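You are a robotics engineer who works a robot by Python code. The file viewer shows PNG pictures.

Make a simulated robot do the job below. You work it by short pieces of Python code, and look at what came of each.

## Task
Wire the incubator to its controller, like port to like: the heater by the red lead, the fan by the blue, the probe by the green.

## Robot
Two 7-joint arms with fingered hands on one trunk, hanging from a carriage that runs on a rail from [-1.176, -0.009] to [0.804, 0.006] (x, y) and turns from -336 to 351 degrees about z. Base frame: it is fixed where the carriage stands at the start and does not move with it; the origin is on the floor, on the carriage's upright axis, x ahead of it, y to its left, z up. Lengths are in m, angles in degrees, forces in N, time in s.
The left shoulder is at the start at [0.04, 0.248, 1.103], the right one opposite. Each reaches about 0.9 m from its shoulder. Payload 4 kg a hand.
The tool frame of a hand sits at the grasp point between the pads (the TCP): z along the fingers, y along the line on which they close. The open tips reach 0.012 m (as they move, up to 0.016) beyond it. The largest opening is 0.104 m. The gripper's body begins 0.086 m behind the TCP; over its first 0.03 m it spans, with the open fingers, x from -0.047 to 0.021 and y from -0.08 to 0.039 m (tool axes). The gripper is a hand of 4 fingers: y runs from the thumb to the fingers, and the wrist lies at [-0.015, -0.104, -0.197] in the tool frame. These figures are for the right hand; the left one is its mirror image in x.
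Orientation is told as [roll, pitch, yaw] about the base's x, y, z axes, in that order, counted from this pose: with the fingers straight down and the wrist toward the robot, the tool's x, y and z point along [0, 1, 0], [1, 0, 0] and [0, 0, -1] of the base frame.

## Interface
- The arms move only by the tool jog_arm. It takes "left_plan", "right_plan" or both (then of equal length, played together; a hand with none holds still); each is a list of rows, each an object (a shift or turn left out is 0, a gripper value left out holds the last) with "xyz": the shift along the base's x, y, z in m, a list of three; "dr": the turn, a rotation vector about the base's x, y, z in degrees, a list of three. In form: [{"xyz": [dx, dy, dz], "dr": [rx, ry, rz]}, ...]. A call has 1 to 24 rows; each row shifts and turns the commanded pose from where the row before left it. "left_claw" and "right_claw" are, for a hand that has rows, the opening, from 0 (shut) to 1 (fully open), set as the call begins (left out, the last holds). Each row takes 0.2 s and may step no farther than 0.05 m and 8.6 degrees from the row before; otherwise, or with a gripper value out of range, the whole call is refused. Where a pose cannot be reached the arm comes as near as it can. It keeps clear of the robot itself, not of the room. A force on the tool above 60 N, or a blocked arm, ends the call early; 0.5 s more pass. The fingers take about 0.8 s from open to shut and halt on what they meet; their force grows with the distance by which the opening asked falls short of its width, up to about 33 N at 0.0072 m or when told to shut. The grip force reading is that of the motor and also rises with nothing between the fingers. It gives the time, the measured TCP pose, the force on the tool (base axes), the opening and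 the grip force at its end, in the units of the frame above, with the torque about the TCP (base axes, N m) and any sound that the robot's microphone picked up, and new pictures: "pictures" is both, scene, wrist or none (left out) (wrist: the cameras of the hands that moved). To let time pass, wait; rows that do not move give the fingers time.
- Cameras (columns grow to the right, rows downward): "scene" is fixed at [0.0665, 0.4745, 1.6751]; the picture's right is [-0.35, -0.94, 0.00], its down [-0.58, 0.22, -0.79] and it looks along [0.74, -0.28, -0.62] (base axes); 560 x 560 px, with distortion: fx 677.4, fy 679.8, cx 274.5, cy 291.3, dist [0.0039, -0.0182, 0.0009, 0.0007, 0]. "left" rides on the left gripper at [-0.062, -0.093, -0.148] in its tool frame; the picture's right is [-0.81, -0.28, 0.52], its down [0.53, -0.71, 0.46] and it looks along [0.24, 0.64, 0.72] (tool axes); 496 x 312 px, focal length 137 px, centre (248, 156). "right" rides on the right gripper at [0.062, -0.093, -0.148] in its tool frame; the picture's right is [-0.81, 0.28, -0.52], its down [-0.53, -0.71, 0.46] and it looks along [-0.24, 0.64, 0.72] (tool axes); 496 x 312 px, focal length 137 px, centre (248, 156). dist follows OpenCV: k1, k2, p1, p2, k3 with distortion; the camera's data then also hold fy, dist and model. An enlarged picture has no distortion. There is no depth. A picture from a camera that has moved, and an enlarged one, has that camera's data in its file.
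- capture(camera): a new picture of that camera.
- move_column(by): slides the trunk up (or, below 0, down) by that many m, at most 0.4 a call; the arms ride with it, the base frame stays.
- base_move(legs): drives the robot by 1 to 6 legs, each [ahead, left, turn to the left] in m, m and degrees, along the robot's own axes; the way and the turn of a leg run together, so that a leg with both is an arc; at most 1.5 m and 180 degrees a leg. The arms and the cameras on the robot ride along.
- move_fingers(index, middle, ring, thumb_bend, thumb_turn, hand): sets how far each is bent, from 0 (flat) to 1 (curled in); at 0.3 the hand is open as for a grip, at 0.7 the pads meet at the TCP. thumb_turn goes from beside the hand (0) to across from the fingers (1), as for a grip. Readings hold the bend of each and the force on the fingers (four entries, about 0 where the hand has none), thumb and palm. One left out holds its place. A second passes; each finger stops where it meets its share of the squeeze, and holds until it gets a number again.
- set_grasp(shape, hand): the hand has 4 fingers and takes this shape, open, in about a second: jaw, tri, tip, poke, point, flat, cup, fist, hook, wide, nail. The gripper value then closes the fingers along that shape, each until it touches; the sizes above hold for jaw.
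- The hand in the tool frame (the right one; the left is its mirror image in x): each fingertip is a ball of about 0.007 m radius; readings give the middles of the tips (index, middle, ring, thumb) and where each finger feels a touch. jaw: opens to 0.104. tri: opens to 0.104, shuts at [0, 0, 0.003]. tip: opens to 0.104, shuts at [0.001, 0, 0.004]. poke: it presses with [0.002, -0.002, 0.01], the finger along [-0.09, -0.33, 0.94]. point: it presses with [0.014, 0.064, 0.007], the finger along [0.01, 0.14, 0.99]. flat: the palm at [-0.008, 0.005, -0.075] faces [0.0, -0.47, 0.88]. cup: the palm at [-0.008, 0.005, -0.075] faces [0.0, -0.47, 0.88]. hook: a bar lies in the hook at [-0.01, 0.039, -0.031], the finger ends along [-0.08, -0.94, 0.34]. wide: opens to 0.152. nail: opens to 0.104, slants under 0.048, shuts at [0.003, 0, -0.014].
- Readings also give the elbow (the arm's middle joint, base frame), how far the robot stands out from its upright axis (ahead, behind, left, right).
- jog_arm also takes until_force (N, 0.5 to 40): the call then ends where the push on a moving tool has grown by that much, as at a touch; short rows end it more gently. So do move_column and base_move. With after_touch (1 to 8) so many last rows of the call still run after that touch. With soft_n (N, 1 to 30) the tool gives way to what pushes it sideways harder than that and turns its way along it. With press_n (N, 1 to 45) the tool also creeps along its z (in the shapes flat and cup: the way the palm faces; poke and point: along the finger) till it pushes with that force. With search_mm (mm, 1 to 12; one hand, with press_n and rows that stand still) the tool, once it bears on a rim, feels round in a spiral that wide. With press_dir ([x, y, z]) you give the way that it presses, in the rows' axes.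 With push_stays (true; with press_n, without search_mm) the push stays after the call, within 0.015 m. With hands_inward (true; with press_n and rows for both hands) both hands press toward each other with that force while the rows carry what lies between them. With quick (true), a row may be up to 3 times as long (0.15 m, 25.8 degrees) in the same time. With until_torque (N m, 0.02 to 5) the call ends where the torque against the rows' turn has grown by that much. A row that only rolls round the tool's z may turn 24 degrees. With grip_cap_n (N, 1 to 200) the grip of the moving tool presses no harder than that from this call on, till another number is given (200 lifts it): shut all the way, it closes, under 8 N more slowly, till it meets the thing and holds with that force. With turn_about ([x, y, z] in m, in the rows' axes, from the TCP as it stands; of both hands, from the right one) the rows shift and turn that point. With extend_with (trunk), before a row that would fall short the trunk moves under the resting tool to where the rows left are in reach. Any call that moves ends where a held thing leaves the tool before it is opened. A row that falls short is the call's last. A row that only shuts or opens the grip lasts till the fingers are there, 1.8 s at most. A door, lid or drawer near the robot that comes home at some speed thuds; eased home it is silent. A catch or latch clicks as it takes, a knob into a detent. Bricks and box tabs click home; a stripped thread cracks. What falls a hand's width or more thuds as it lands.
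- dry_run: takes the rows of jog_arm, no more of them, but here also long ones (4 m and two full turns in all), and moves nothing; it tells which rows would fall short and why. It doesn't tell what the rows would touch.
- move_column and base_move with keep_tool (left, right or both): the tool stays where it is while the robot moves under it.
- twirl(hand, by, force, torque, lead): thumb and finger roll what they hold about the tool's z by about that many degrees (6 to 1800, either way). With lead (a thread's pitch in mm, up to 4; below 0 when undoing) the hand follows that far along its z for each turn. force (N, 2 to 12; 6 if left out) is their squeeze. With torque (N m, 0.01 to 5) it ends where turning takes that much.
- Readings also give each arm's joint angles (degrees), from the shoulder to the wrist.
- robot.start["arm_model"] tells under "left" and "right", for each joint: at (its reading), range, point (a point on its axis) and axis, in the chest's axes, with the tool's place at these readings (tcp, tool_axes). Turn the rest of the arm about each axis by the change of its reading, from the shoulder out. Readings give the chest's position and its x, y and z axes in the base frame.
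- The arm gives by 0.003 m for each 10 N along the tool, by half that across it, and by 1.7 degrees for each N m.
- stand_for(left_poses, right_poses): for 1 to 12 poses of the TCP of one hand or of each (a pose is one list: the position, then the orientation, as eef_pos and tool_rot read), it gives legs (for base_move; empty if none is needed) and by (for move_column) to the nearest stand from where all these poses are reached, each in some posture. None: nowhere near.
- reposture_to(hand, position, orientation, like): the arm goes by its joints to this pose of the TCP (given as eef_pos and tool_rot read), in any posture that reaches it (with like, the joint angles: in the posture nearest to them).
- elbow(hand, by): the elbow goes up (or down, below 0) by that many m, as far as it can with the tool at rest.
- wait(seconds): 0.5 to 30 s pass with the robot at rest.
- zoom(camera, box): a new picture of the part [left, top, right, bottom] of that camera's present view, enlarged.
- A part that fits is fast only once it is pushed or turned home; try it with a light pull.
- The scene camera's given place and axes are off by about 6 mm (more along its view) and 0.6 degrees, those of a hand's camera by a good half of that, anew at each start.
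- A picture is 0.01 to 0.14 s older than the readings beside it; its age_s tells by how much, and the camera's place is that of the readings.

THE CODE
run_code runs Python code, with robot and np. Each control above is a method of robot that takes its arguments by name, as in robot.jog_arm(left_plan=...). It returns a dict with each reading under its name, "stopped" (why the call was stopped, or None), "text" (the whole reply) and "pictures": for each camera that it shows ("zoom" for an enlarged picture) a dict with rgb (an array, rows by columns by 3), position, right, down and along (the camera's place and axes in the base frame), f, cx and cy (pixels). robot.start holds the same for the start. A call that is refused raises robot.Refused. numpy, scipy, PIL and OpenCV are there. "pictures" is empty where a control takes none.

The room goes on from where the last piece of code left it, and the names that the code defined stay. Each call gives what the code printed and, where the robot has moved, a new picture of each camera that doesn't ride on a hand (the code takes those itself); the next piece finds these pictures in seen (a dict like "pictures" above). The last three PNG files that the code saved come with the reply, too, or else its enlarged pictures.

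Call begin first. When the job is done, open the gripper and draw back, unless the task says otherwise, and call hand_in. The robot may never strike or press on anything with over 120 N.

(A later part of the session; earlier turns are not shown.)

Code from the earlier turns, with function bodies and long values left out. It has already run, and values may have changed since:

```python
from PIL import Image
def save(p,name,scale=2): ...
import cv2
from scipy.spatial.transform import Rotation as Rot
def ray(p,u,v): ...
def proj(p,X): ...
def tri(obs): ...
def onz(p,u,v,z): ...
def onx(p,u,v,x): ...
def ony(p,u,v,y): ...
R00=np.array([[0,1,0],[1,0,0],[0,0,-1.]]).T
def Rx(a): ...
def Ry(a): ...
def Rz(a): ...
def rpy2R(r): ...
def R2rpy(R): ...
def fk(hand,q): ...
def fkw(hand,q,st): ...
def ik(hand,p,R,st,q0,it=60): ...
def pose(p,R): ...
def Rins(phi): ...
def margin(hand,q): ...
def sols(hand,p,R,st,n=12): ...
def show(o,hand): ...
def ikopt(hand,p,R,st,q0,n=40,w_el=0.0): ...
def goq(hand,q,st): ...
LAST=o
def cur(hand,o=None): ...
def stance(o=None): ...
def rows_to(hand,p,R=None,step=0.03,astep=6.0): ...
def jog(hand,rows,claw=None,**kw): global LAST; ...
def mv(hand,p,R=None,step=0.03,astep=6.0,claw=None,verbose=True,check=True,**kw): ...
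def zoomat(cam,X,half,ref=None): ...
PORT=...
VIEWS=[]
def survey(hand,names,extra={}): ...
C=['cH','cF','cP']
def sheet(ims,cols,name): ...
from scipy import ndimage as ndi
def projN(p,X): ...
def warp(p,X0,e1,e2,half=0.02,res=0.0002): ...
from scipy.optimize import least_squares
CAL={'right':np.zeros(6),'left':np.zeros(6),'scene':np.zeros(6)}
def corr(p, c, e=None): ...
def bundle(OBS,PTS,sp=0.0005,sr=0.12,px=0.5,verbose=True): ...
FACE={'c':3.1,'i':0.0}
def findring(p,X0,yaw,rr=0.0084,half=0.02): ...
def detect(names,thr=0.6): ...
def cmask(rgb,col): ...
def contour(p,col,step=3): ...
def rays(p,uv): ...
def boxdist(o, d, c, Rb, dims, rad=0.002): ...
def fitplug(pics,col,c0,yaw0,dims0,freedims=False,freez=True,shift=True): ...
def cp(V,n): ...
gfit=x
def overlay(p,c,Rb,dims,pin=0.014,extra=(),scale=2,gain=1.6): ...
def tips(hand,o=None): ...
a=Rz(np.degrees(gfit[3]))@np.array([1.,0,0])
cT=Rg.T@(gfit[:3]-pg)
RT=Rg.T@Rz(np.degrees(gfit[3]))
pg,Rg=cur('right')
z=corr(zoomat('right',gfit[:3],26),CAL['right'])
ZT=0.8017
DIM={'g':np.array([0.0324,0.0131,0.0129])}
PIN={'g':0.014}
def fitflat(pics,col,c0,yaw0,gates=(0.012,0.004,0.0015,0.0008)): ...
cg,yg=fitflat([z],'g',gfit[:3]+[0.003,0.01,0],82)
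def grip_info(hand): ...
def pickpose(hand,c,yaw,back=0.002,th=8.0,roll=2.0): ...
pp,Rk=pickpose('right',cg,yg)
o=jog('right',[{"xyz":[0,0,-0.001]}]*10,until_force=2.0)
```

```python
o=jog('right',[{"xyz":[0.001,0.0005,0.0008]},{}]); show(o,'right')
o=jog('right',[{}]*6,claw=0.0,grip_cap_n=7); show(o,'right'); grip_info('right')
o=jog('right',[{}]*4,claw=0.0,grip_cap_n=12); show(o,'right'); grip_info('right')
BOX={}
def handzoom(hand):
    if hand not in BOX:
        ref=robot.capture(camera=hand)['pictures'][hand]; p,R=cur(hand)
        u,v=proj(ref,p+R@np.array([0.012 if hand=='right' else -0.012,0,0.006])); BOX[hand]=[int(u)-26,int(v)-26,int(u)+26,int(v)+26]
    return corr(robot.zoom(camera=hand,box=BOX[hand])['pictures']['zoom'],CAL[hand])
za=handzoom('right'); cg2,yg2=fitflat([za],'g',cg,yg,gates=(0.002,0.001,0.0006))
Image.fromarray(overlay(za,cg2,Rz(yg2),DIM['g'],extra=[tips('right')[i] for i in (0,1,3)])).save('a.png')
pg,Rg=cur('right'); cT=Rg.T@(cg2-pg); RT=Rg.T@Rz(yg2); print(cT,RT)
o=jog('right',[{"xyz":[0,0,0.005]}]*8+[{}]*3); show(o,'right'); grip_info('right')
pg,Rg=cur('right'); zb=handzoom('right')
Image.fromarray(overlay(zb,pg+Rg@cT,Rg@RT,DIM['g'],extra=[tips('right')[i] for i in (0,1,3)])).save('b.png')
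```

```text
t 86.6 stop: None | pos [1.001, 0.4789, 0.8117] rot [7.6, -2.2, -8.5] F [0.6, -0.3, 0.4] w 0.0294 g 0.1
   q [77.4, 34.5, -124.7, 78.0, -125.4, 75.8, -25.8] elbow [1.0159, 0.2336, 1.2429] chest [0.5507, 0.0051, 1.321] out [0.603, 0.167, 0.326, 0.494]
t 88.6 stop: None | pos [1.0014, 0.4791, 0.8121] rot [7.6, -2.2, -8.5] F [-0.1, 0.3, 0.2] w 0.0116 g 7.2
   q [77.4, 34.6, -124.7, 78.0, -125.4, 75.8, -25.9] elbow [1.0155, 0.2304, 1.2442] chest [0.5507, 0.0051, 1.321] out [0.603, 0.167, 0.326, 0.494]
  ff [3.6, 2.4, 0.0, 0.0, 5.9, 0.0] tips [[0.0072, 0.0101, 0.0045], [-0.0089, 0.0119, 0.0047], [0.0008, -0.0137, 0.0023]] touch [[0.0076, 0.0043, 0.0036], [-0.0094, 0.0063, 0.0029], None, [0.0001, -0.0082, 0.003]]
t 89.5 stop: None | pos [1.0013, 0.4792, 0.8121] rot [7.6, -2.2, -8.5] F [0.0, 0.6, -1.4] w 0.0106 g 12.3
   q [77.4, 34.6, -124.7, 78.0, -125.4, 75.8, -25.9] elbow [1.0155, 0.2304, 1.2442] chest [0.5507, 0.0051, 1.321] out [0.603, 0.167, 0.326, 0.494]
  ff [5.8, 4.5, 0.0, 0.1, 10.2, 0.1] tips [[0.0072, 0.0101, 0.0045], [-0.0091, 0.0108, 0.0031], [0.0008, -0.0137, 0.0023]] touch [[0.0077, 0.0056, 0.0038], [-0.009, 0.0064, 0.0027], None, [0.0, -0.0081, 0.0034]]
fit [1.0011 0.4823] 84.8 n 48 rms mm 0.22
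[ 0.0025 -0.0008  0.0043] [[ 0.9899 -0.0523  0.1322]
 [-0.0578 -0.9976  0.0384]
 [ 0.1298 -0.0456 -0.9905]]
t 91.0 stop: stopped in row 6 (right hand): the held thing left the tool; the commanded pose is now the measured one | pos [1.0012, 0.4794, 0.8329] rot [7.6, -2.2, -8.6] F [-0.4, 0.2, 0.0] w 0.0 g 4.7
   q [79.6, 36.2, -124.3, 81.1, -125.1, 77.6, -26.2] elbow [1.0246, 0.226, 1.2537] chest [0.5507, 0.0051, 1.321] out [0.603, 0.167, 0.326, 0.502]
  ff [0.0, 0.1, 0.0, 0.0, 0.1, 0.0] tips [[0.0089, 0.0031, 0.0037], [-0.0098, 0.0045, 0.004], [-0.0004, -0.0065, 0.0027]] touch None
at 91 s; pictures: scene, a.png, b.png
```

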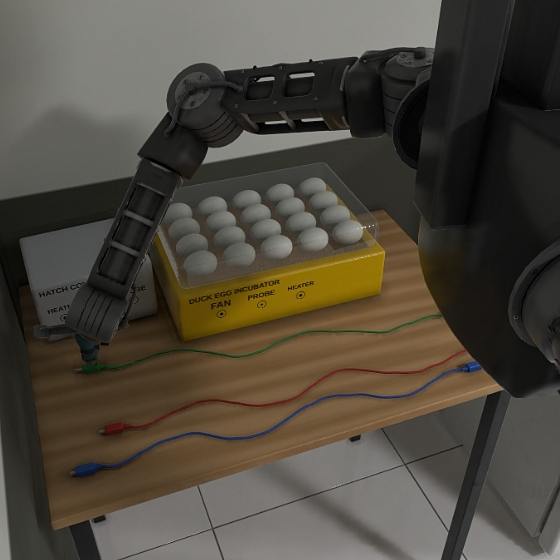

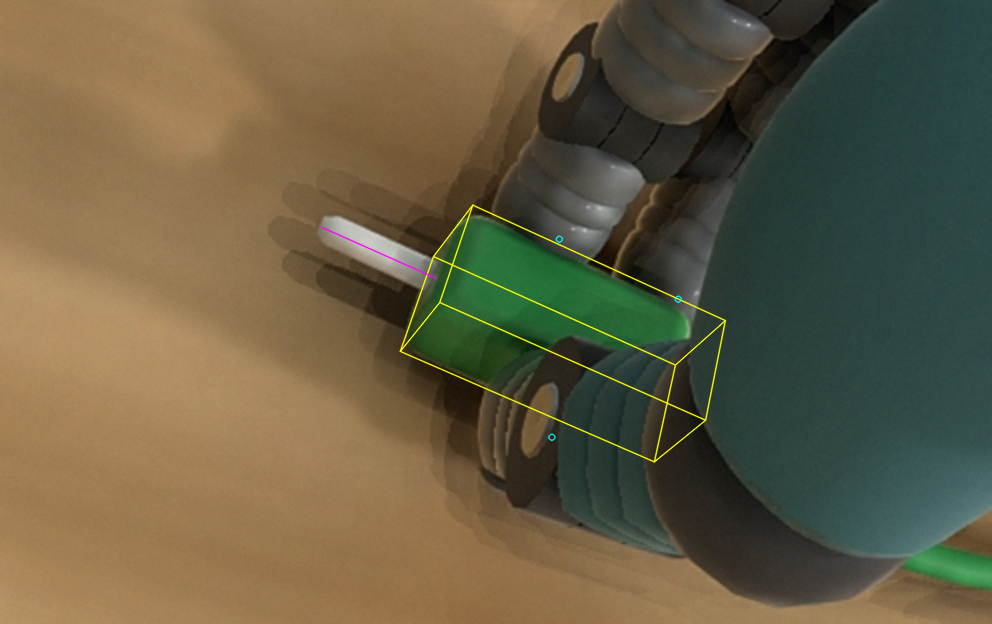

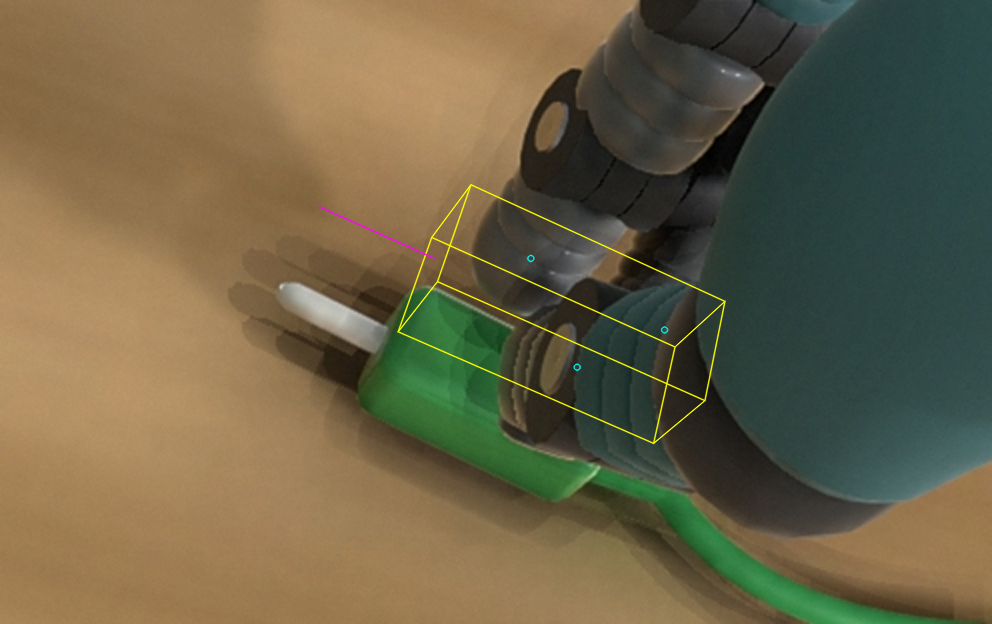

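```python
o=jog('right',[{}]*3,claw=0.28); o=jog('right',[{"xyz":[0,-0.005,0.0]},{},{}])
z=handzoom('right'); cg,yg=fitflat([z],'g',cg2,82)
Image.fromarray(overlay(z,cg,Rz(yg),DIM['g'])).save('a.png')
pp,Rk=pickpose('right',cg,yg,back=0.001)
o=mv('right',[pp[0],pp[1],0.821],Rk,step=0.01)
o=jog('right',[{"xyz":[0,0,-0.001]}]*12,until_force=2.0); show(o,'right'); grip_info('right'); print('target',pp)
o=jog('right',[{"xyz":[0,0,0.0006]},{}])
o=jog('right',[{}]*6,claw=0.0,grip_cap_n=7); show(o,'right'); grip_info('right')
ims=[overlay(handzoom('right'),None,None,None,scale=1)]
for i in range(5):
    o=jog('right',[{"xyz":[0,0,0.002]},{},{}]); print(o['stopped'],o['right_eef_pos'],o['right_mean force'],o['right_grip_width'],o['right_grasp_force']); grip_info('right')
    ims.append(overlay(handzoom('right'),None,None,None,scale=1))
    if o['stopped']: break
sheet(ims,3,'b.png')
```

```text
fit [1.    0.481] 81.7 n 60 rms mm 0.21
t 93.8 stop: None | pos [0.9992, 0.4816, 0.82] rot [8.1, -1.9, -8.6] F [0.0, 0.4, 0.6] w 0.0289 g 0.0
   q [78.2, 35.4, -124.2, 79.5, -125.6, 76.4, -25.5] elbow [1.0185, 0.2271, 1.2474] chest [0.5507, 0.0051, 1.321] out [0.603, 0.167, 0.326, 0.498]
t 96.3 stop: stopped in row 10 (right hand): the force on the tool changed by as much as was asked; the commanded pose now lies on the row's line, as far along as the tool got | pos [1.0014, 0.481, 0.8122] rot [8.1, -1.9, -8.6] F [-0.3, 0.1, 0.0] w 0.0296 g 0.0
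   q [77.2, 34.7, -124.3, 78.0, -125.8, 75.4, -25.5] elbow [1.0141, 0.2269, 1.2407] chest [0.5508, 0.0051, 1.321] out [0.604, 0.167, 0.326, 0.495]
  ff [0.1, 0.0, 0.0, 0.0, 0.3, 0.0] tips [[0.0093, 0.0216, 0.0045], [-0.0077, 0.0211, 0.004], [0.0, -0.0234, 0.0033]] touch [None, None, None, [-0.0056, -0.0239, 0.0112]]
target [0.9998 0.48   0.8081]
t 99.0 stop: None | pos [1.0017, 0.4802, 0.8153] rot [8.1, -1.9, -8.6] F [-1.2, 0.3, -0.5] w 0.0104 g 7.1
   q [77.4, 34.9, -124.3, 78.3, -125.9, 75.6, -25.5] elbow [1.0162, 0.2287, 1.242] chest [0.5507, 0.0051, 1.321] out [0.603, 0.167, 0.326, 0.496]
  ff [3.5, 3.0, 0.1, 0.0, 6.6, 0.0] tips [[0.0095, 0.0103, 0.0042], [-0.0089, 0.0114, 0.0041], [0.0001, -0.014, 0.003]] touch [[0.0091, 0.0052, 0.0032], [-0.0088, 0.0051, 0.003], None, [-0.0003, -0.0096, 0.0033]]
None [1.0017, 0.4803, 0.8158] [0.41, -0.18, 0.23] 0.0104 7.4
  ff [3.6, 3.2, 0.0, 0.0, 6.6, 0.1] tips [[0.0095, 0.0103, 0.0042], [-0.0089, 0.0114, 0.0041], [0.0001, -0.014, 0.003]] touch [[0.0091, 0.0051, 0.0041], [-0.0087, 0.0051, 0.0032], None, [0.0007, -0.0097, 0.0031]]
None [1.0009, 0.4818, 0.8182] [-0.11, -0.24, -0.23] 0.0104 7.4
  ff [3.5, 3.2, 0.0, 0.0, 6.5, 0.0] tips [[0.0095, 0.0103, 0.0042], [-0.0089, 0.0114, 0.0041], [0.0001, -0.014, 0.003]] touch [[0.0091, 0.0044, 0.0044], [-0.009, 0.0056, 0.0026], None, [-0.0004, -0.0088, 0.0037]]
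None [1.0021, 0.4809, 0.8209] [0.26, 0.08, -0.14] 0.0104 7.1
  ff [3.5, 3.0, 0.0, 0.1, 6.6, 0.0] tips [[0.0095, 0.0103, 0.0042], [-0.0089, 0.0114, 0.0041], [0.0001, -0.014, 0.003]] touch [[0.0091, 0.0044, 0.0043], [-0.0093, 0.0048, 0.0026], None, [0.0003, -0.0088, 0.0031]]
None [1.0017, 0.4801, 0.8228] [-0.18, -0.19, -0.35] 0.0104 7.2
  ff [3.5, 3.0, 0.1, 0.1, 6.6, 0.0] tips [[0.0095, 0.0103, 0.0042], [-0.0089, 0.0114, 0.0041], [0.0001, -0.014, 0.003]] touch [[0.0093, 0.0049, 0.0047], [-0.0094, 0.0051, 0.0033], None, [0.0004, -0.0091, 0.0029]]
None [1.0011, 0.481, 0.8231] [0.01, 0.04, -0.56] 0.0104 7.5
  ff [3.6, 2.9, 0.0, 0.1, 6.6, 0.0] tips [[0.0095, 0.0103, 0.0042], [-0.0089, 0.0114, 0.0041], [0.0001, -0.014, 0.003]] touch [[0.0093, 0.0046, 0.0038], [-0.0087, 0.0046, 0.0025], None, [-0.0001, -0.0087, 0.0033]]
at 103 s; pictures: scene, a.png, b.png
```

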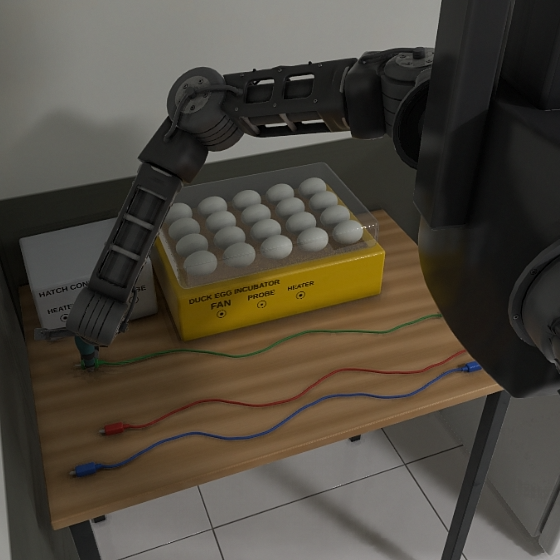

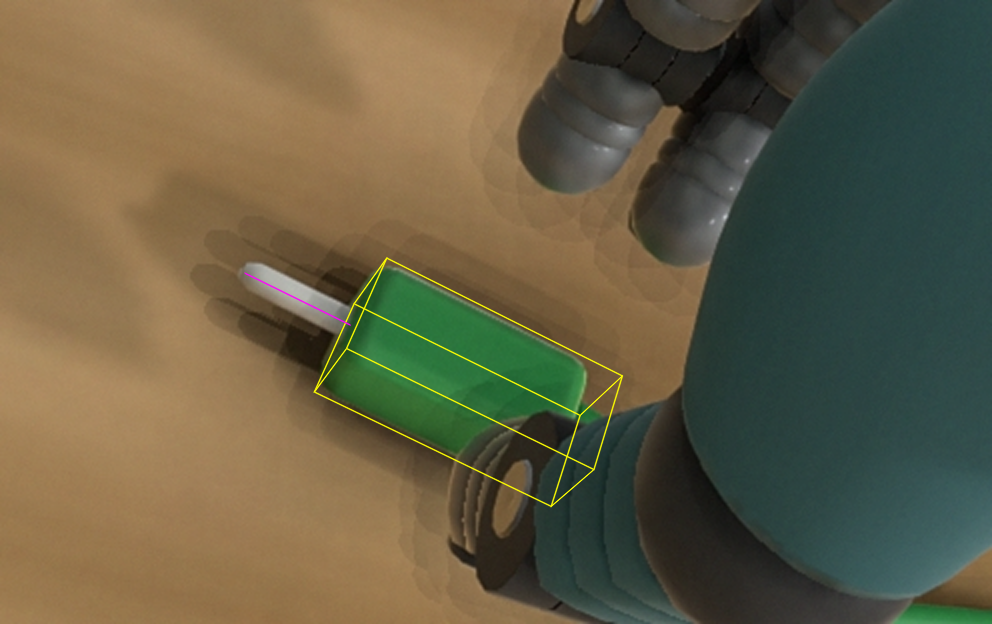

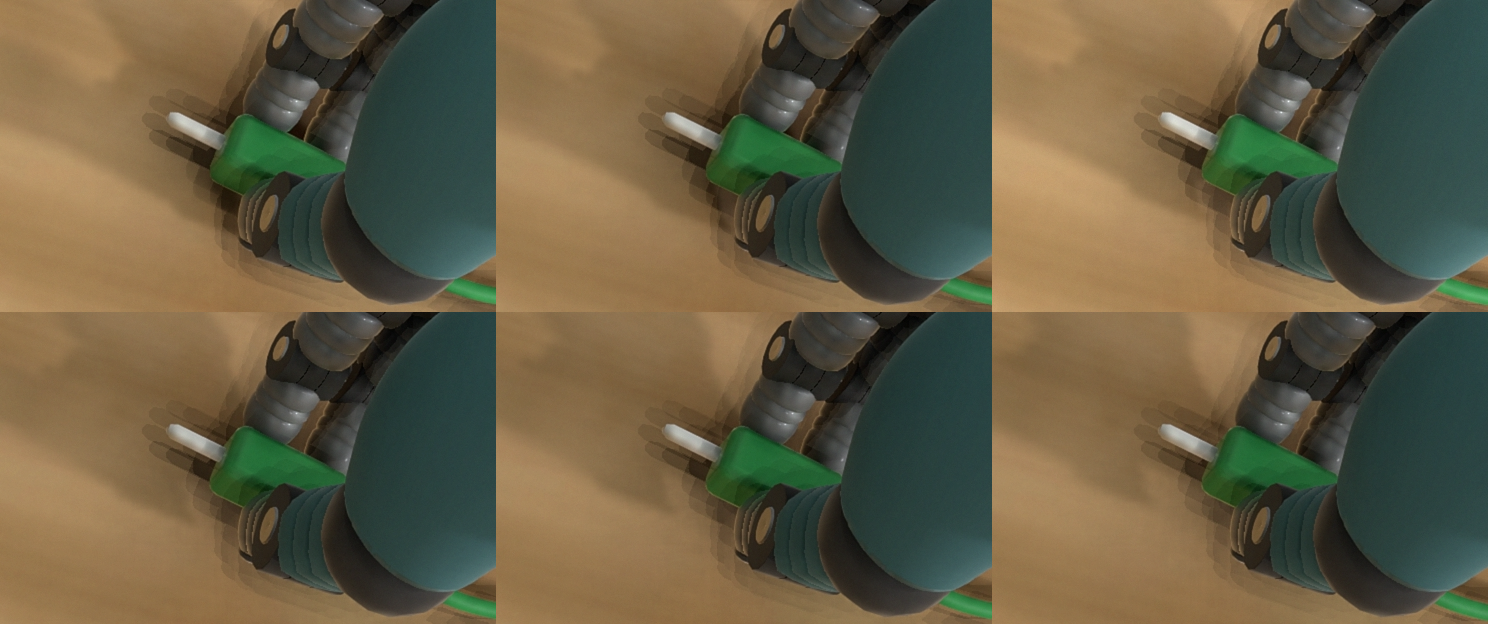

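```python
o=jog('right',[{"xyz":[0,0,-0.003]}]*2+[{}])
ims=[]
for F in (7,9,11,13,15,18):
    o=jog('right',[{}]*8,claw=0.0,grip_cap_n=F); print(F,o['stopped'],o['right_eef_pos'],o['right_mean force'],o['right_grip_width'],o['right_grasp_force']); grip_info('right')
    zz=handzoom('right'); ims.append(overlay(zz,None,None,None,scale=1))
    m=cmask(zz['rgb'],'g')>0; m[:,350:]=0; cen=np.array(ndi.center_of_mass(m)); print('  centroid',cen,m.sum())
    if F==7: cen0=cen
    if o['stopped'] or np.linalg.norm(cen-cen0)>5: break
o=jog('right',[{}]*4,claw=0.0,grip_cap_n=7); grip_info('right')
sheet(ims,3,'b.png')
```

```text
7 None [1.0018, 0.4822, 0.8183] [-0.19, -0.07, -0.13] 0.0104 7.3
  ff [3.5, 3.0, 0.0, 0.0, 6.6, 0.0] tips [[0.0095, 0.0103, 0.0042], [-0.0089, 0.0114, 0.0041], [0.0001, -0.014, 0.003]] touch [[0.0085, 0.0045, 0.0041], [-0.0087, 0.0045, 0.0029], None, [0.0, -0.0087, 0.0038]]
  centroid [156.2711 267.5672] 5866
9 None [1.0018, 0.4822, 0.8183] [0.02, -0.03, -0.34] 0.0106 9.1
  ff [3.8, 4.3, 0.1, 0.0, 8.2, 0.0] tips [[0.0076, 0.01, 0.0038], [-0.0076, 0.0099, 0.0027], [0.0001, -0.014, 0.003]] touch [[0.0077, 0.0049, 0.0047], [-0.0077, 0.0047, 0.0033], None, [0.0001, -0.0095, 0.003]]
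  centroid [155.1123 268.1127] 5741
11 None [1.0018, 0.4822, 0.8183] [0.03, -0.04, -0.17] 0.0091 11.4
  ff [5.2, 5.3, 0.1, 0.1, 10.2, 0.1] tips [[0.0089, 0.0098, 0.0044], [-0.009, 0.0105, 0.0042], [0.0001, -0.014, 0.003]] touch [[0.0091, 0.0061, 0.0042], [-0.0095, 0.0049, 0.0025], None, [0.0002, -0.0095, 0.0033]]
  centroid [156.6235 267.4613] 5626
13 None [1.0018, 0.4822, 0.8183] [-0.04, 0.05, -0.26] 0.0091 13.3
  ff [5.6, 6.1, 0.1, 0.0, 11.8, 0.0] tips [[0.0089, 0.0098, 0.0044], [-0.0077, 0.0105, 0.0038], [0.0001, -0.014, 0.003]] touch [[0.0085, 0.0049, 0.0043], [-0.0081, 0.0055, 0.0042], None, [0.0002, -0.0087, 0.0025]]
  centroid [156.5709 266.9051] 5740
15 None [1.0018, 0.4822, 0.8183] [-0.08, -0.17, -0.25] 0.0083 14.8
  ff [6.9, 7.2, 0.0, 0.0, 14.1, 0.0] tips [[0.0089, 0.0098, 0.0044], [-0.0077, 0.0105, 0.0038], [0.0001, -0.014, 0.003]] touch [[0.0093, 0.0042, 0.004], [-0.0089, 0.0052, 0.0042], None, [0.0002, -0.0088, 0.0025]]
  centroid [154.1721 264.1828] 5439
18 None [1.0018, 0.4822, 0.8183] [-0.05, -0.26, 0.05] 0.0084 17.8
  ff [9.1, 7.9, 0.0, 0.0, 16.9, 0.0] tips [[0.0089, 0.0098, 0.0044], [-0.0088, 0.0093, 0.0038], [-0.0002, -0.0132, 0.0014]] touch [[0.0092, 0.0063, 0.0044], [-0.0087, 0.0063, 0.0032], None, [0.0002, -0.0081, 0.0026]]
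  centroid [152.4433 264.9313] 5213
  ff [3.8, 4.3, 0.0, 0.0, 8.2, 0.0] tips [[0.0089, 0.0098, 0.0044], [-0.0091, 0.0101, 0.0034], [0.0007, -0.0143, 0.0027]] touch [[0.0097, 0.0048, 0.0042], [-0.0095, 0.0054, 0.003], None, [0.0004, -0.0089, 0.0031]]
at 114 s; pictures: scene, b.png
```

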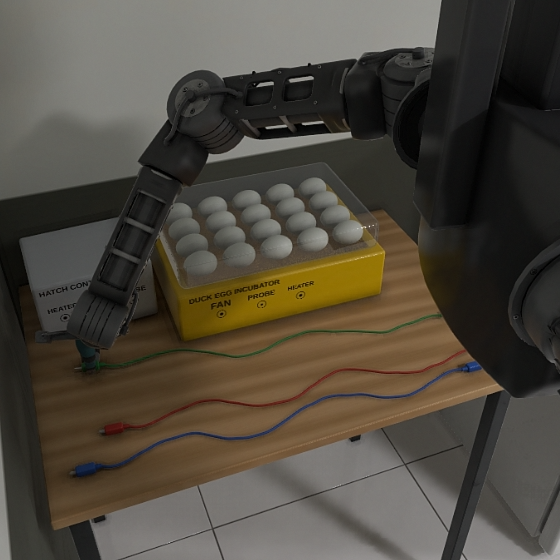

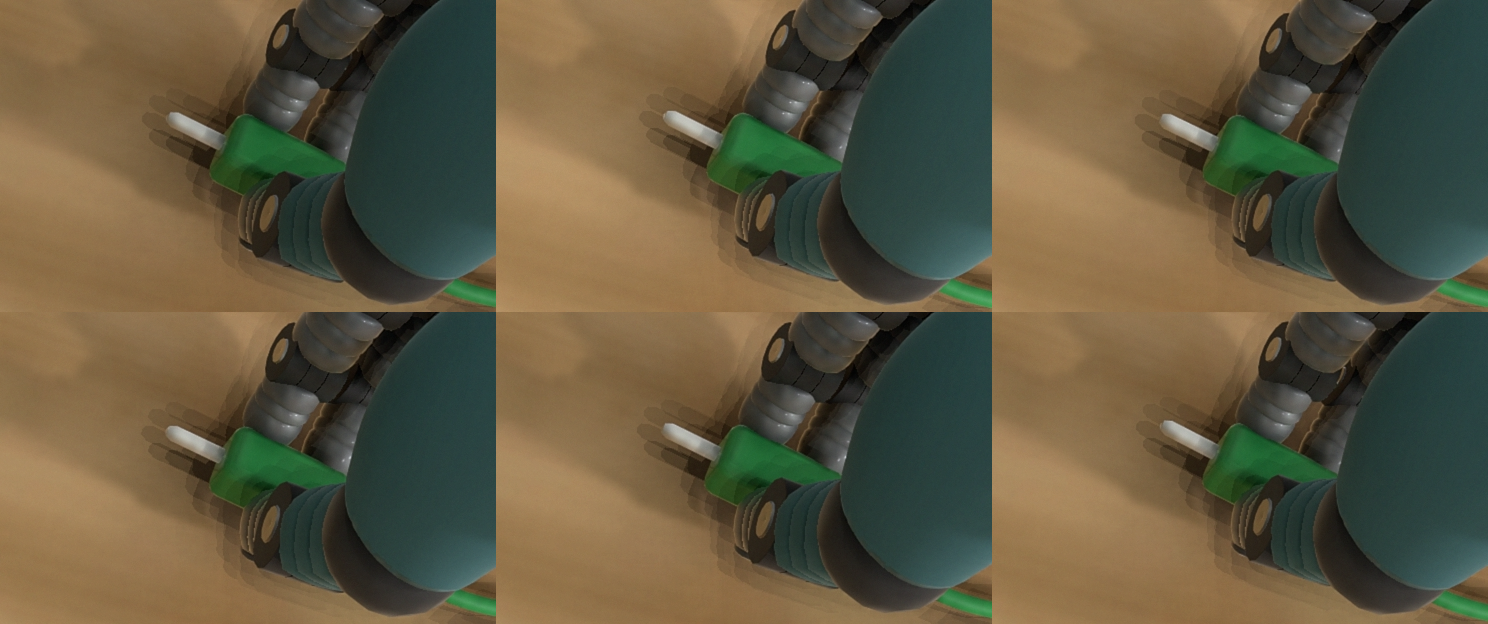

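```python
def toolcam(p,tool):
    t,R=tool; q=dict(p); q.update(position=R.T@(np.array(p['position'])-t),right=R.T@p['right'],down=R.T@p['down'],along=R.T@p['along']); return q
TC={}
def set_tc(hand):
    L=[toolcam(V['ref'],V['tool']) for V in VIEWS if V['hand']==hand]
    pos=np.mean([q['position'] for q in L],0); M=Rot.from_matrix([np.array([q['right'],q['down'],q['along']]).T for q in L]).mean().as_matrix()
    print(hand,'camera in tool',pos,'sd',np.std([q['position'] for q in L],0)); TC[hand]=dict(position=pos,right=M[:,0],down=M[:,1],along=M[:,2])
set_tc('right')
def intool(hand,z):
    q=dict(z); q.update(TC[hand]); return corr(q,CAL[hand])
PINR={'g':0.00175}
def pincontour(p,c,Rb,col):
    a=ndi.gaussian_filter(np.asarray(p['rgb']).astype(float),(0.6,0.6,0)); m=(a[...,2]/(a[...,:2].max(2)+3))
    return m
def cyldist(o,d,c,Rb,x0,x1,r,rad=0.0009):
    ol=Rb.T@(o-c); dl=d@Rb; t0=-(dl@(ol-[x1,0,0])); lo=t0-0.03; hi=t0+0.03
    def f(t):
        P=ol+dl*t[:,None]; q=np.c_[np.abs(P[:,0]-(x0+x1)/2)-((x1-x0)/2-rad),np.hypot(P[:,1],P[:,2])-(r-rad)]
        return np.linalg.norm(np.maximum(q,0),axis=1)+np.minimum(q.max(1),0)-rad
    for i in range(30):
        a=lo+(hi-lo)*0.382; b=lo+(hi-lo)*0.618; k=f(a)<f(b); hi=np.where(k,b,hi); lo=np.where(k,lo,a)
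    t=(lo+hi)/2; return f(t),ol+dl*t[:,None]
def fithand(hand,z,col,c0,R0_,sz=0.0005,sp=1.5,sr=5.0,name='a.png',gates=(0.003,0.0015,0.0008,0.0005)):
    p=intool(hand,z); dims=DIM[col]; L=dims[0]/2
    uv=contour(p,col,3); o,d=rays(p,uv)
    m=cv2.resize(pincontour(p,c0,R0_,col),None,fx=3,fy=3)>0.72
    if col=='b': m&=~ndi.binary_dilation(cv2.resize(cmask(p['rgb'],col),None,fx=3,fy=3)>0,iterations=1)
    cs,_=cv2.findContours(m.astype(np.uint8),cv2.RETR_EXTERNAL,cv2.CHAIN_APPROX_NONE)
    uv2=(np.vstack([c[:,0,:] for c in cs if cv2.contourArea(c)>300])[::6]+0.5)/3; o2,d2=rays(p,uv2)
    x=np.zeros(6); U=lambda y:(c0+R0_@y[:3],R0_@Rot.from_rotvec(y[3:]).as_matrix())
    for gate in gates:
        c,Rb=U(x); r,Pl=boxdist(o,d,c,Rb,dims); s1=np.abs(r)<gate
        r,Pl=cyldist(o2,d2,c,Rb,L-0.005,L+PIN[col],PINR[col]); s2=(np.abs(r)<gate)&(Pl[:,0]>L+0.003)
        def res(y):
            c,Rb=U(y)
            return np.r_[boxdist(o,d[s1],c,Rb,dims)[0]/0.0006,cyldist(o2,d2[s2],c,Rb,L-0.005,L+PIN[col],PINR[col])[0]/0.0004,y[0]/0.005,y[1]/0.003,y[2]/sz,y[3]/np.radians(sr),y[4]/np.radians(sp),y[5]/np.radians(8)]
        x=least_squares(res,x,loss='soft_l1',x_scale=[1e-3]*3+[0.05]*3,max_nfev=15).x
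    c,Rb=U(x); tip=c+Rb@[L+PIN[col],0,0]
    print('in hand: d mm',x[:3]*1e3,'deg',np.degrees(x[3:]),'n',s1.sum(),s2.sum(),'| c',c,'axis',Rb[:,0],'tip',tip)
    im=overlay(p,c,Rb,dims,pin=PIN[col],gain=1.3)
    for q in np.r_[uv[s1],uv2[s2]]: cv2.circle(im,(int(q[0]*2),int(q[1]*2)),1,(255,0,0),-1)
    Image.fromarray(im).save(name); return c,Rb
def rawzoom(hand): return robot.zoom(camera=hand,box=BOX[hand])['pictures']['zoom']
o=jog('right',[{}]*3,claw=0.0,grip_cap_n=10)
o=jog('right',[{"xyz":[0,0,0.002]}]*16+[{}]); show(o,'right'); grip_info('right')
RT0=Rk.T@Rz(yg); cT0=Rk.T@(np.array([0,0,-0.0062])+Rz(yg)@[0.001,-0.001,0])
zr=rawzoom('right'); cT,RT=fithand('right',zr,'g',cT0,RT0)
```

```text
right camera in tool [ 0.0627 -0.0927 -0.1489] sd [0.0007 0.0012 0.001 ]
t 118.5 stop: None | pos [1.0013, 0.4802, 0.8504] rot [8.1, -1.9, -8.6] F [0.3, -1.0, 1.1] w 0.0091 g 9.9
   q [81.5, 38.0, -123.6, 84.1, -125.2, 79.0, -26.2] elbow [1.027, 0.2243, 1.2669] chest [0.5507, 0.0051, 1.321] out [0.603, 0.167, 0.326, 0.511]
  ff [4.6, 4.8, 0.0, 0.1, 9.5, 0.0] tips [[0.0089, 0.0098, 0.0044], [-0.0075, 0.0098, 0.004], [-0.0001, -0.0138, 0.0032]] touch [[0.0089, 0.0053, 0.004], [-0.0088, 0.0051, 0.003], None, [0.0, -0.0085, 0.0027]]
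in hand: d mm [-1.5265  2.8412 -0.0482] deg [-0.6621  1.9431  0.306 ] n 64 45 | c [-0.0014 -0.0021  0.006 ] axis [ 0.985  -0.0063  0.1725] tip [ 0.0284 -0.0022  0.0113]
at 119 s; pictures: scene, a.png
```

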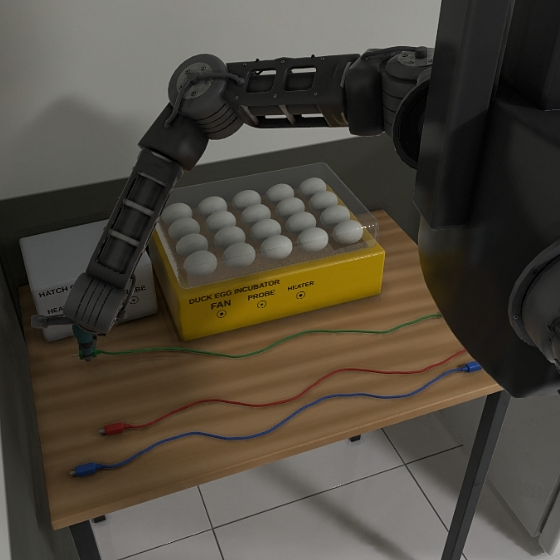

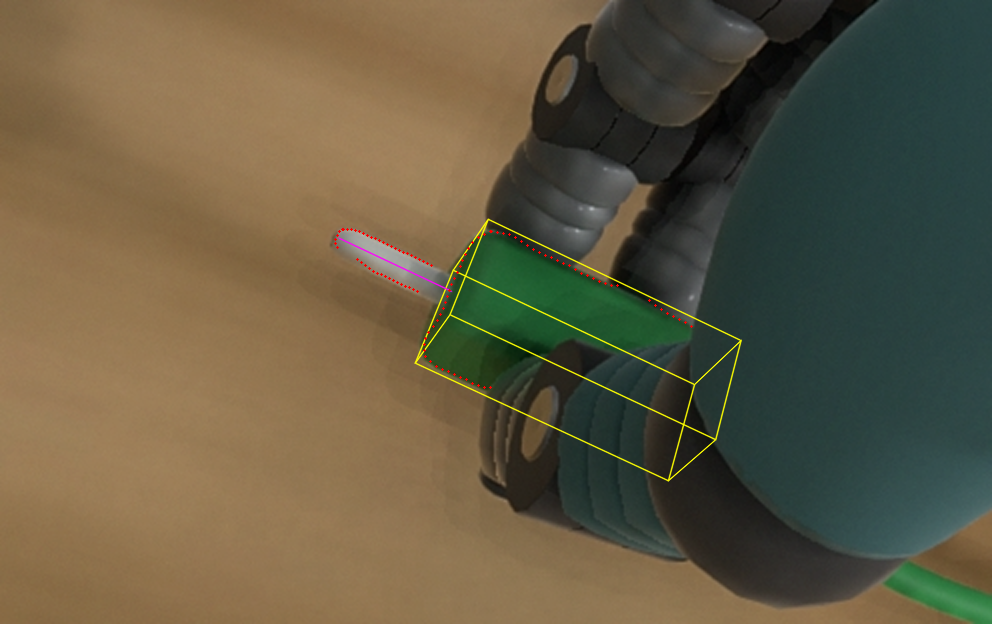

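```python
cT,RT=fithand('right',zr,'g',cT0,RT0,sp=0.5)
def plugpose(hand,port,stand,phi,cT,RT,col,dy=0,dz=0):
    Rb=Rz(FACE[port[0]])@Rx(phi); n=Rb[:,0]; R=Rb@RT.T
    tipT=cT+RT@[DIM[col][0]/2+PIN[col],0,0]
    return PORT[port]-stand*n+Rz(FACE[port[0]])@[0,dy,dz]-R@tipT,R
p,R=plugpose('right','cP',0.04,5,cT,RT,'g'); print(p,R2rpy(R))
o=mv('right',[1.0,0.43,0.86],Rz(-45)@Rk,step=0.006,astep=2.5); grip_info('right')
s=zoomat('scene',cur('right')[0],47); save(s,'s45.png',1)
o=mv('right',p,R,step=0.006,astep=2.5); o=jog('right',[{}]*2); grip_info('right')
s=zoomat('scene',cur('right')[0],47); save(s,'s90.png',1)
V=survey('right',C); save(V['ref'],'r.png')
```

```text
in hand: d mm [-1.5347  2.8423 -0.0323] deg [-0.8385  0.209   1.3595] n 64 46 | c [-0.0014 -0.0021  0.006 ] axis [ 0.9896 -0.0238  0.1421] tip [ 0.0285 -0.0028  0.0103]
[1.0412 0.3715 0.8555] [  8.0798   3.8395 -88.2679]
t 122.5 stop: None | pos [0.9985, 0.4312, 0.8581] rot [8.1, -2.1, -53.2] F [0.0, -0.1, -0.1] w 0.0091 g 9.9
   q [76.1, 36.4, -113.4, 74.5, -103.8, 95.2, -1.0] elbow [1.0189, 0.2277, 1.2418] chest [0.5508, 0.0051, 1.321] out [0.627, 0.167, 0.326, 0.498]
  ff [4.6, 4.8, 0.1, 0.0, 9.5, 0.1] tips [[0.0089, 0.0098, 0.0044], [-0.0075, 0.0098, 0.004], [-0.0001, -0.0138, 0.0032]] touch [[0.0091, 0.0059, 0.0038], [-0.009, 0.0047, 0.0031], None, [-0.0003, -0.0087, 0.003]]
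t 125.9 stop: None | pos [1.0428, 0.3702, 0.8562] rot [7.8, 3.9, -88.2] F [-0.2, 0.6, 0.2] w 0.0099 g 10.2
   q [72.5, 49.6, -106.5, 76.9, -91.7, 92.2, 19.7] elbow [1.0645, 0.1696, 1.243] chest [0.5508, 0.0051, 1.321] out [0.597, 0.167, 0.326, 0.549]
  ff [5.1, 4.4, 0.0, 0.0, 9.5, 0.0] tips [[0.008, 0.0096, 0.0044], [-0.0088, 0.0094, 0.0038], [-0.0001, -0.0138, 0.0032]] touch [[0.0075, 0.004, 0.0031], [-0.0092, 0.0051, 0.0031], None, [-0.0001, -0.0084, 0.0038]]
at 127 s; pictures: scene, s45.png, s90.png, r.png
```

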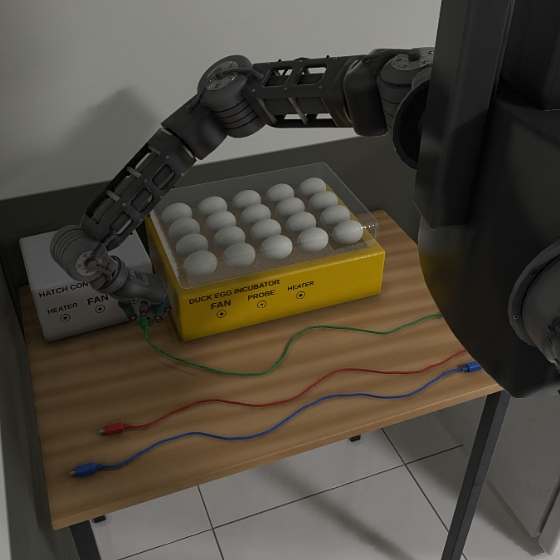

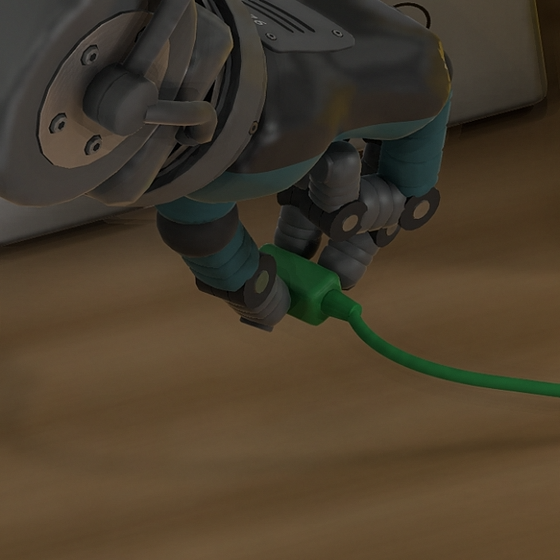

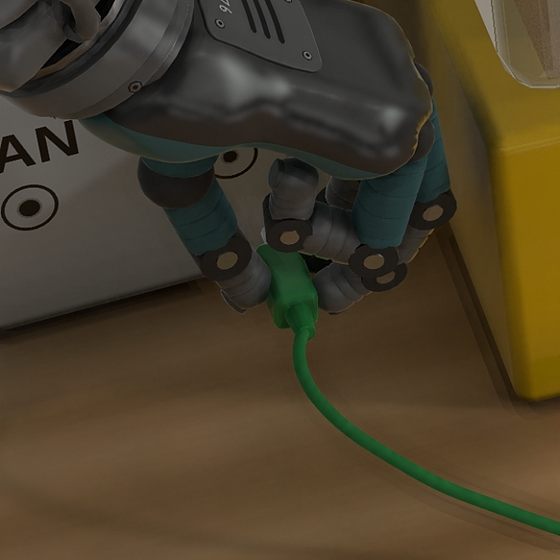

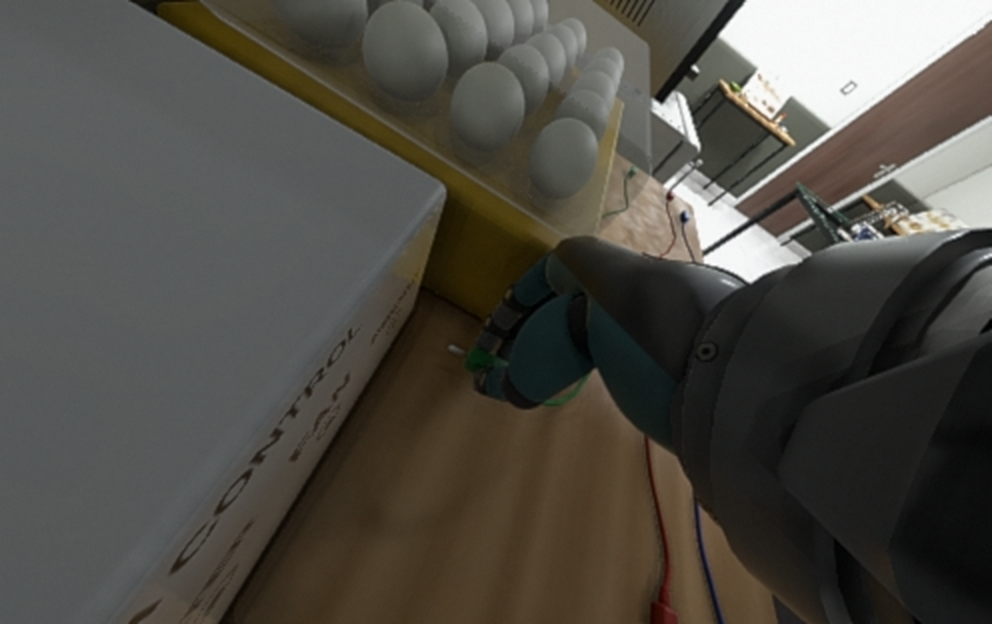

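```python
def ssurvey(names,extra={}):
    ref=robot.capture(camera='scene')['pictures']['scene']; V={'hand':'scene','ref':ref,'z':{},'tool':None}
    for n in names: V['z'][n]=zoomat('scene',PORT[n],47,ref)
    VIEWS.append(V); return V
Vh=len(VIEWS)-1
ssurvey(['cH','cF','iF','iP','iH'])
I=['iF','iP','iH']
for n in I: PORT[n]=PORT[n]+[-0.008,0.004,0.003]
OBS=detect(C+I)
c,e,P=bundle(OBS,PORT)
```

```text
cost 40.972099045626656 n obs 84 max px res 0.29755423399308256
right mm [ 0.3079  2.351  -1.3601] +- [0.7371 0.6562 0.7338] deg [-0.0967  0.0777 -0.2319] +- [0.1103 0.1215 0.1263]
scene mm [-1.8267  0.0396  3.496 ] +- [5.2255 5.0532 3.9831] deg [-0.1691 -0.1359 -0.1007] +- [0.2257 0.2325 0.1324]
cF [1.1074 0.4428 0.8494] +- [0.6968 0.4708 0.7588]
cH [1.1039 0.5078 0.8494] +- [0.7104 0.6118 0.7884]
cP [1.1108 0.3778 0.8494] +- [0.7202 0.4038 0.7565]
iF [1.0125 0.2314 0.85  ] +- [0.658  0.7374 0.9444]
iH [1.0134 0.0712 0.8493] +- [71.7088 30.7188 62.5798]
iP [1.0124 0.1514 0.85  ] +- [0.7926 0.9953 1.0436]
view errs mm/deg [[-0.24, 0.2, -0.23, 0.01, 0.05, 0.04], [0.19, 0.09, 0.45, 0.02, -0.09, 0.02], [0.04, -0.44, -0.27, -0.02, 0.07, -0.14], [-0.46, 0.75, 0.07, 0.08, 0.0, 0.05], [0.91, -0.84, 0.76, -0.08, -0.15, -0.07], [-0.59, -0.7, 0.18, -0.06, 0.0, -0.01], [0.26, 0.24, -0.37, 0.01, 0.05, 0.07], [-0.33, 0.75, -0.43, 0.05, 0.08, 0.08], [0.45, -0.18, 0.23, -0.0, -0.03, 0.0], [-0.38, 0.36, -0.62, -0.02, 0.1, 0.07], [0.13, -0.24, 0.24, 0.01, -0.04, -0.04], [0.0, 0.0, -0.0, 0.0, 0.0, 0.0]]
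at 127 s; pictures: rings.png
```

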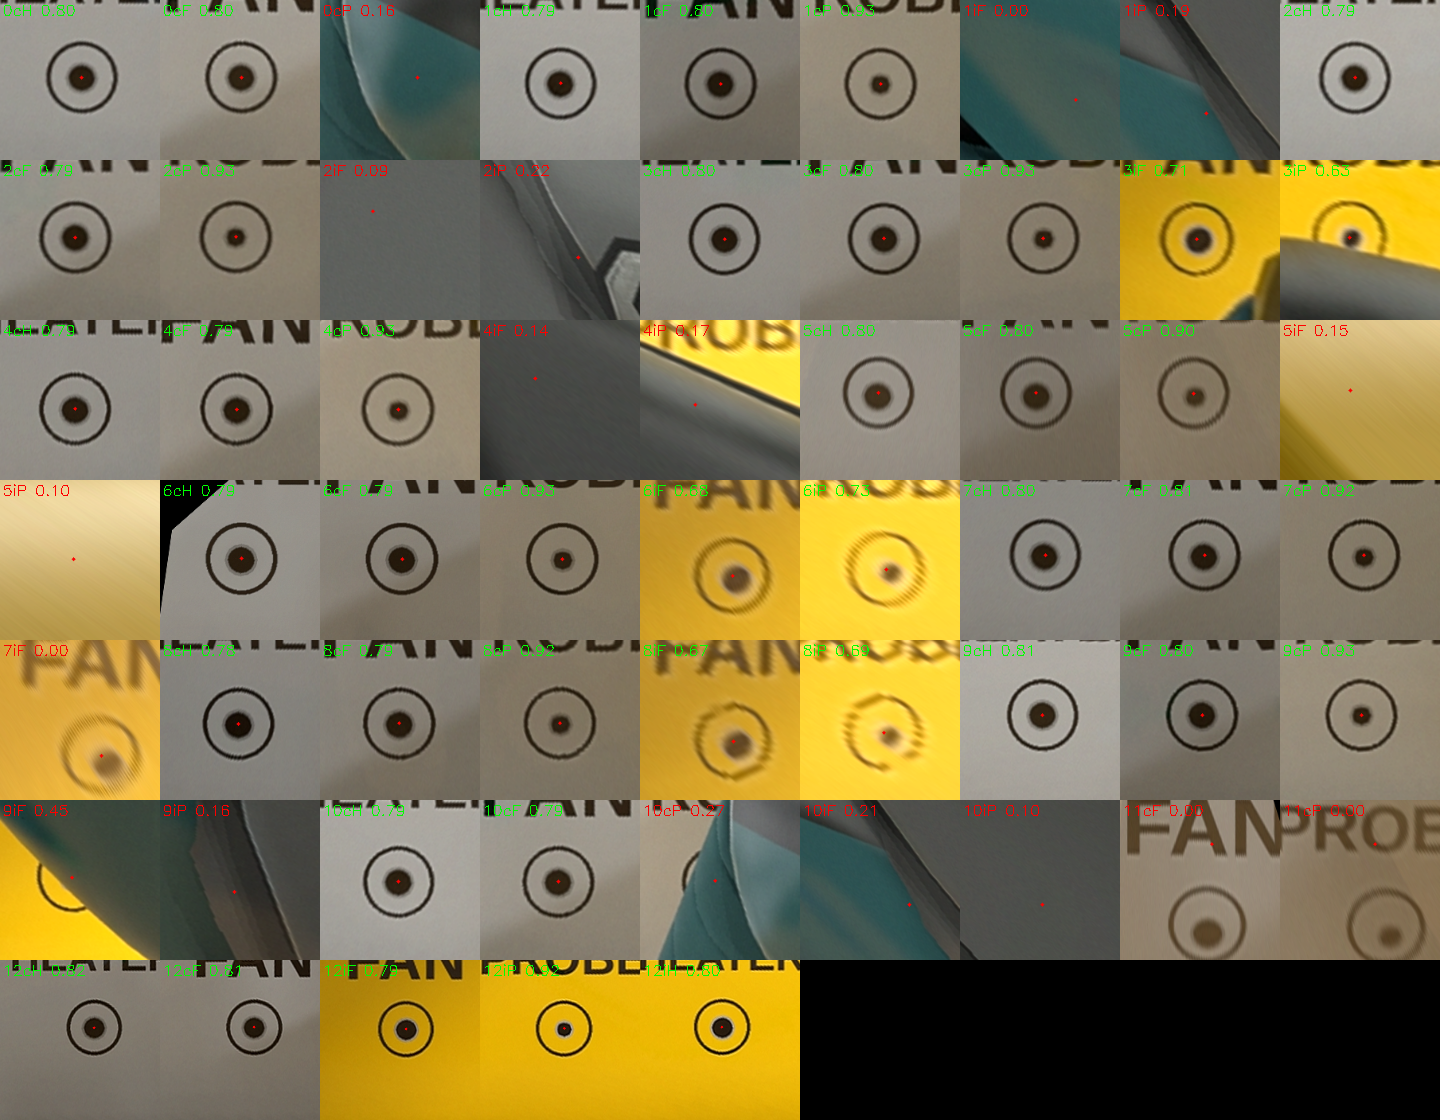

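```python
PORT.update(P); CAL.update(c)
def toolest(hand,z):
    # tool pose from the position reading and from the camera's place, averaged
    t1,R1=cur(hand); M=np.array([z['right'],z['down'],z['along']]).T; Mt=np.array([TC[hand]['right'],TC[hand]['down'],TC[hand]['along']]).T
    R2=Rot.from_matrix(M@Mt.T).as_matrix(); R=Rot.from_matrix([R1,R2]).mean().as_matrix()
    t2=np.array(z['position'])-R@TC[hand]['position']
    return (t1+t2)/2,R,t2-t1
def pinpts(p,col):
    m=cv2.resize(pincontour(p,None,None,col),None,fx=3,fy=3)>0.72
    if col=='b': m&=~ndi.binary_dilation(cv2.resize(cmask(p['rgb'],col),None,fx=3,fy=3)>0,iterations=1)
    cs,_=cv2.findContours(m.astype(np.uint8),cv2.RETR_LIST,cv2.CHAIN_APPROX_NONE)
    cs=[c[:,0,:] for c in cs if cv2.contourArea(c)>300]
    return (np.vstack(cs)[::6]+0.5)/3 if cs else np.zeros((0,2))
def joint(hand,col,c0,R0_,sz=0.0007,sp=2.0,sr=4.0,name='a.png',gates=(0.003,0.0015,0.0008,0.0005),usepin=True):
    zr=rawzoom(hand); t,R,dd=toolest(hand,zr); ph=intool(hand,zr)
    ps=corr(zoomat('scene',t,47),CAL['scene']); dims=DIM[col]; L=dims[0]/2
    uv=contour(ph,col,3); o,d=rays(ph,uv); uv2=pinpts(ph,col); o2,d2=rays(ph,uv2); uv3=contour(ps,col,2); o3,d3=rays(ps,uv3)
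    U=lambda y:(c0+R0_@y[:3],R0_@Rot.from_rotvec(y[3:6]).as_matrix())
    W=lambda y,c,Rb:(t+y[6:9]+R@c,R@Rb)
    x=np.zeros(9)
    for gate in gates:
        c,Rb=U(x); cw,Rw=W(x,c,Rb)
        s1=np.abs(boxdist(o,d,c,Rb,dims)[0])<gate
        r,Pl=cyldist(o2,d2,c,Rb,L-0.005,L+PIN[col],PINR[col]); s2=(np.abs(r)<gate)&(Pl[:,0]>L+0.003)&usepin
        s3=np.abs(boxdist(o3,d3,cw,Rw,dims)[0])<gate
        def res(y):
            c,Rb=U(y); cw,Rw=W(y,c,Rb)
            return np.r_[boxdist(o,d[s1],c,Rb,dims)[0]/0.0006,cyldist(o2,d2[s2],c,Rb,L-0.005,L+PIN[col],PINR[col])[0]/0.0004,boxdist(o3,d3[s3],cw,Rw,dims)[0]/0.0006,
               y[0]/0.005,y[1]/0.003,y[2]/sz,y[3]/np.radians(sr),y[4]/np.radians(sp),y[5]/np.radians(8),y[6:9]/0.0005]
        x=least_squares(res,x,loss='soft_l1',x_scale=[1e-3]*3+[0.05]*3+[1e-3]*3,max_nfev=12).x
    c,Rb=U(x); cw,Rw=W(x,c,Rb); tipw=cw+Rw@[L+PIN[col],0,0]
    print('d mm',x[:3]*1e3,'deg',np.degrees(x[3:6]),'tool err',x[6:9]*1e3,'cam-eef',dd*1e3,'n',s1.sum(),s2.sum(),s3.sum())
    print('  in tool c',c,'tip',c+Rb@[L+PIN[col],0,0],'| world tip',tipw,'roll,pitch,yaw',Rot.from_matrix(Rw).as_euler('xyz',degrees=True))
    im=overlay(ph,c,Rb,dims,pin=PIN[col],gain=1.6)
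    for q in np.r_[uv[s1],uv2[s2]]: cv2.circle(im,(int(q[0]*2),int(q[1]*2)),1,(255,0,0),-1)
    im2=overlay(ps,cw,Rw,dims,pin=PIN[col],gain=1.8,scale=3)
    for q in uv3[s3]: cv2.circle(im2,(int(q[0]*3),int(q[1]*3)),1,(255,0,0),-1)
    Image.fromarray(np.hstack([im[:,200:824],im2[480:1104,528:1152]])).save(name)
    return c,Rb,tipw,Rw
def rel(port,tipw): return Rz(FACE[port[0]]).T@(tipw-PORT[port])*1e3
c1,R1,tipw,Rw=joint('right','g',cT,RT); print('tip rel port mm',rel('cP',tipw))
```

```text
d mm [0.3853 0.3367 0.0023] deg [ 3.3373  6.8432 -5.7306] tool err [ 0.0436 -0.0572  0.0375] cam-eef [-3.3479  0.0727  0.1003] n 66 33 56
  in tool c [-0.001  -0.0024  0.0061] tip [ 0.028  -0.0003  0.014 ] | world tip [1.0711 0.372  0.8457] roll,pitch,yaw [ 8.0848  7.73   -1.7596]
tip rel port mm [-39.9835  -3.6897  -3.6775]
at 127 s; pictures: a.png
```

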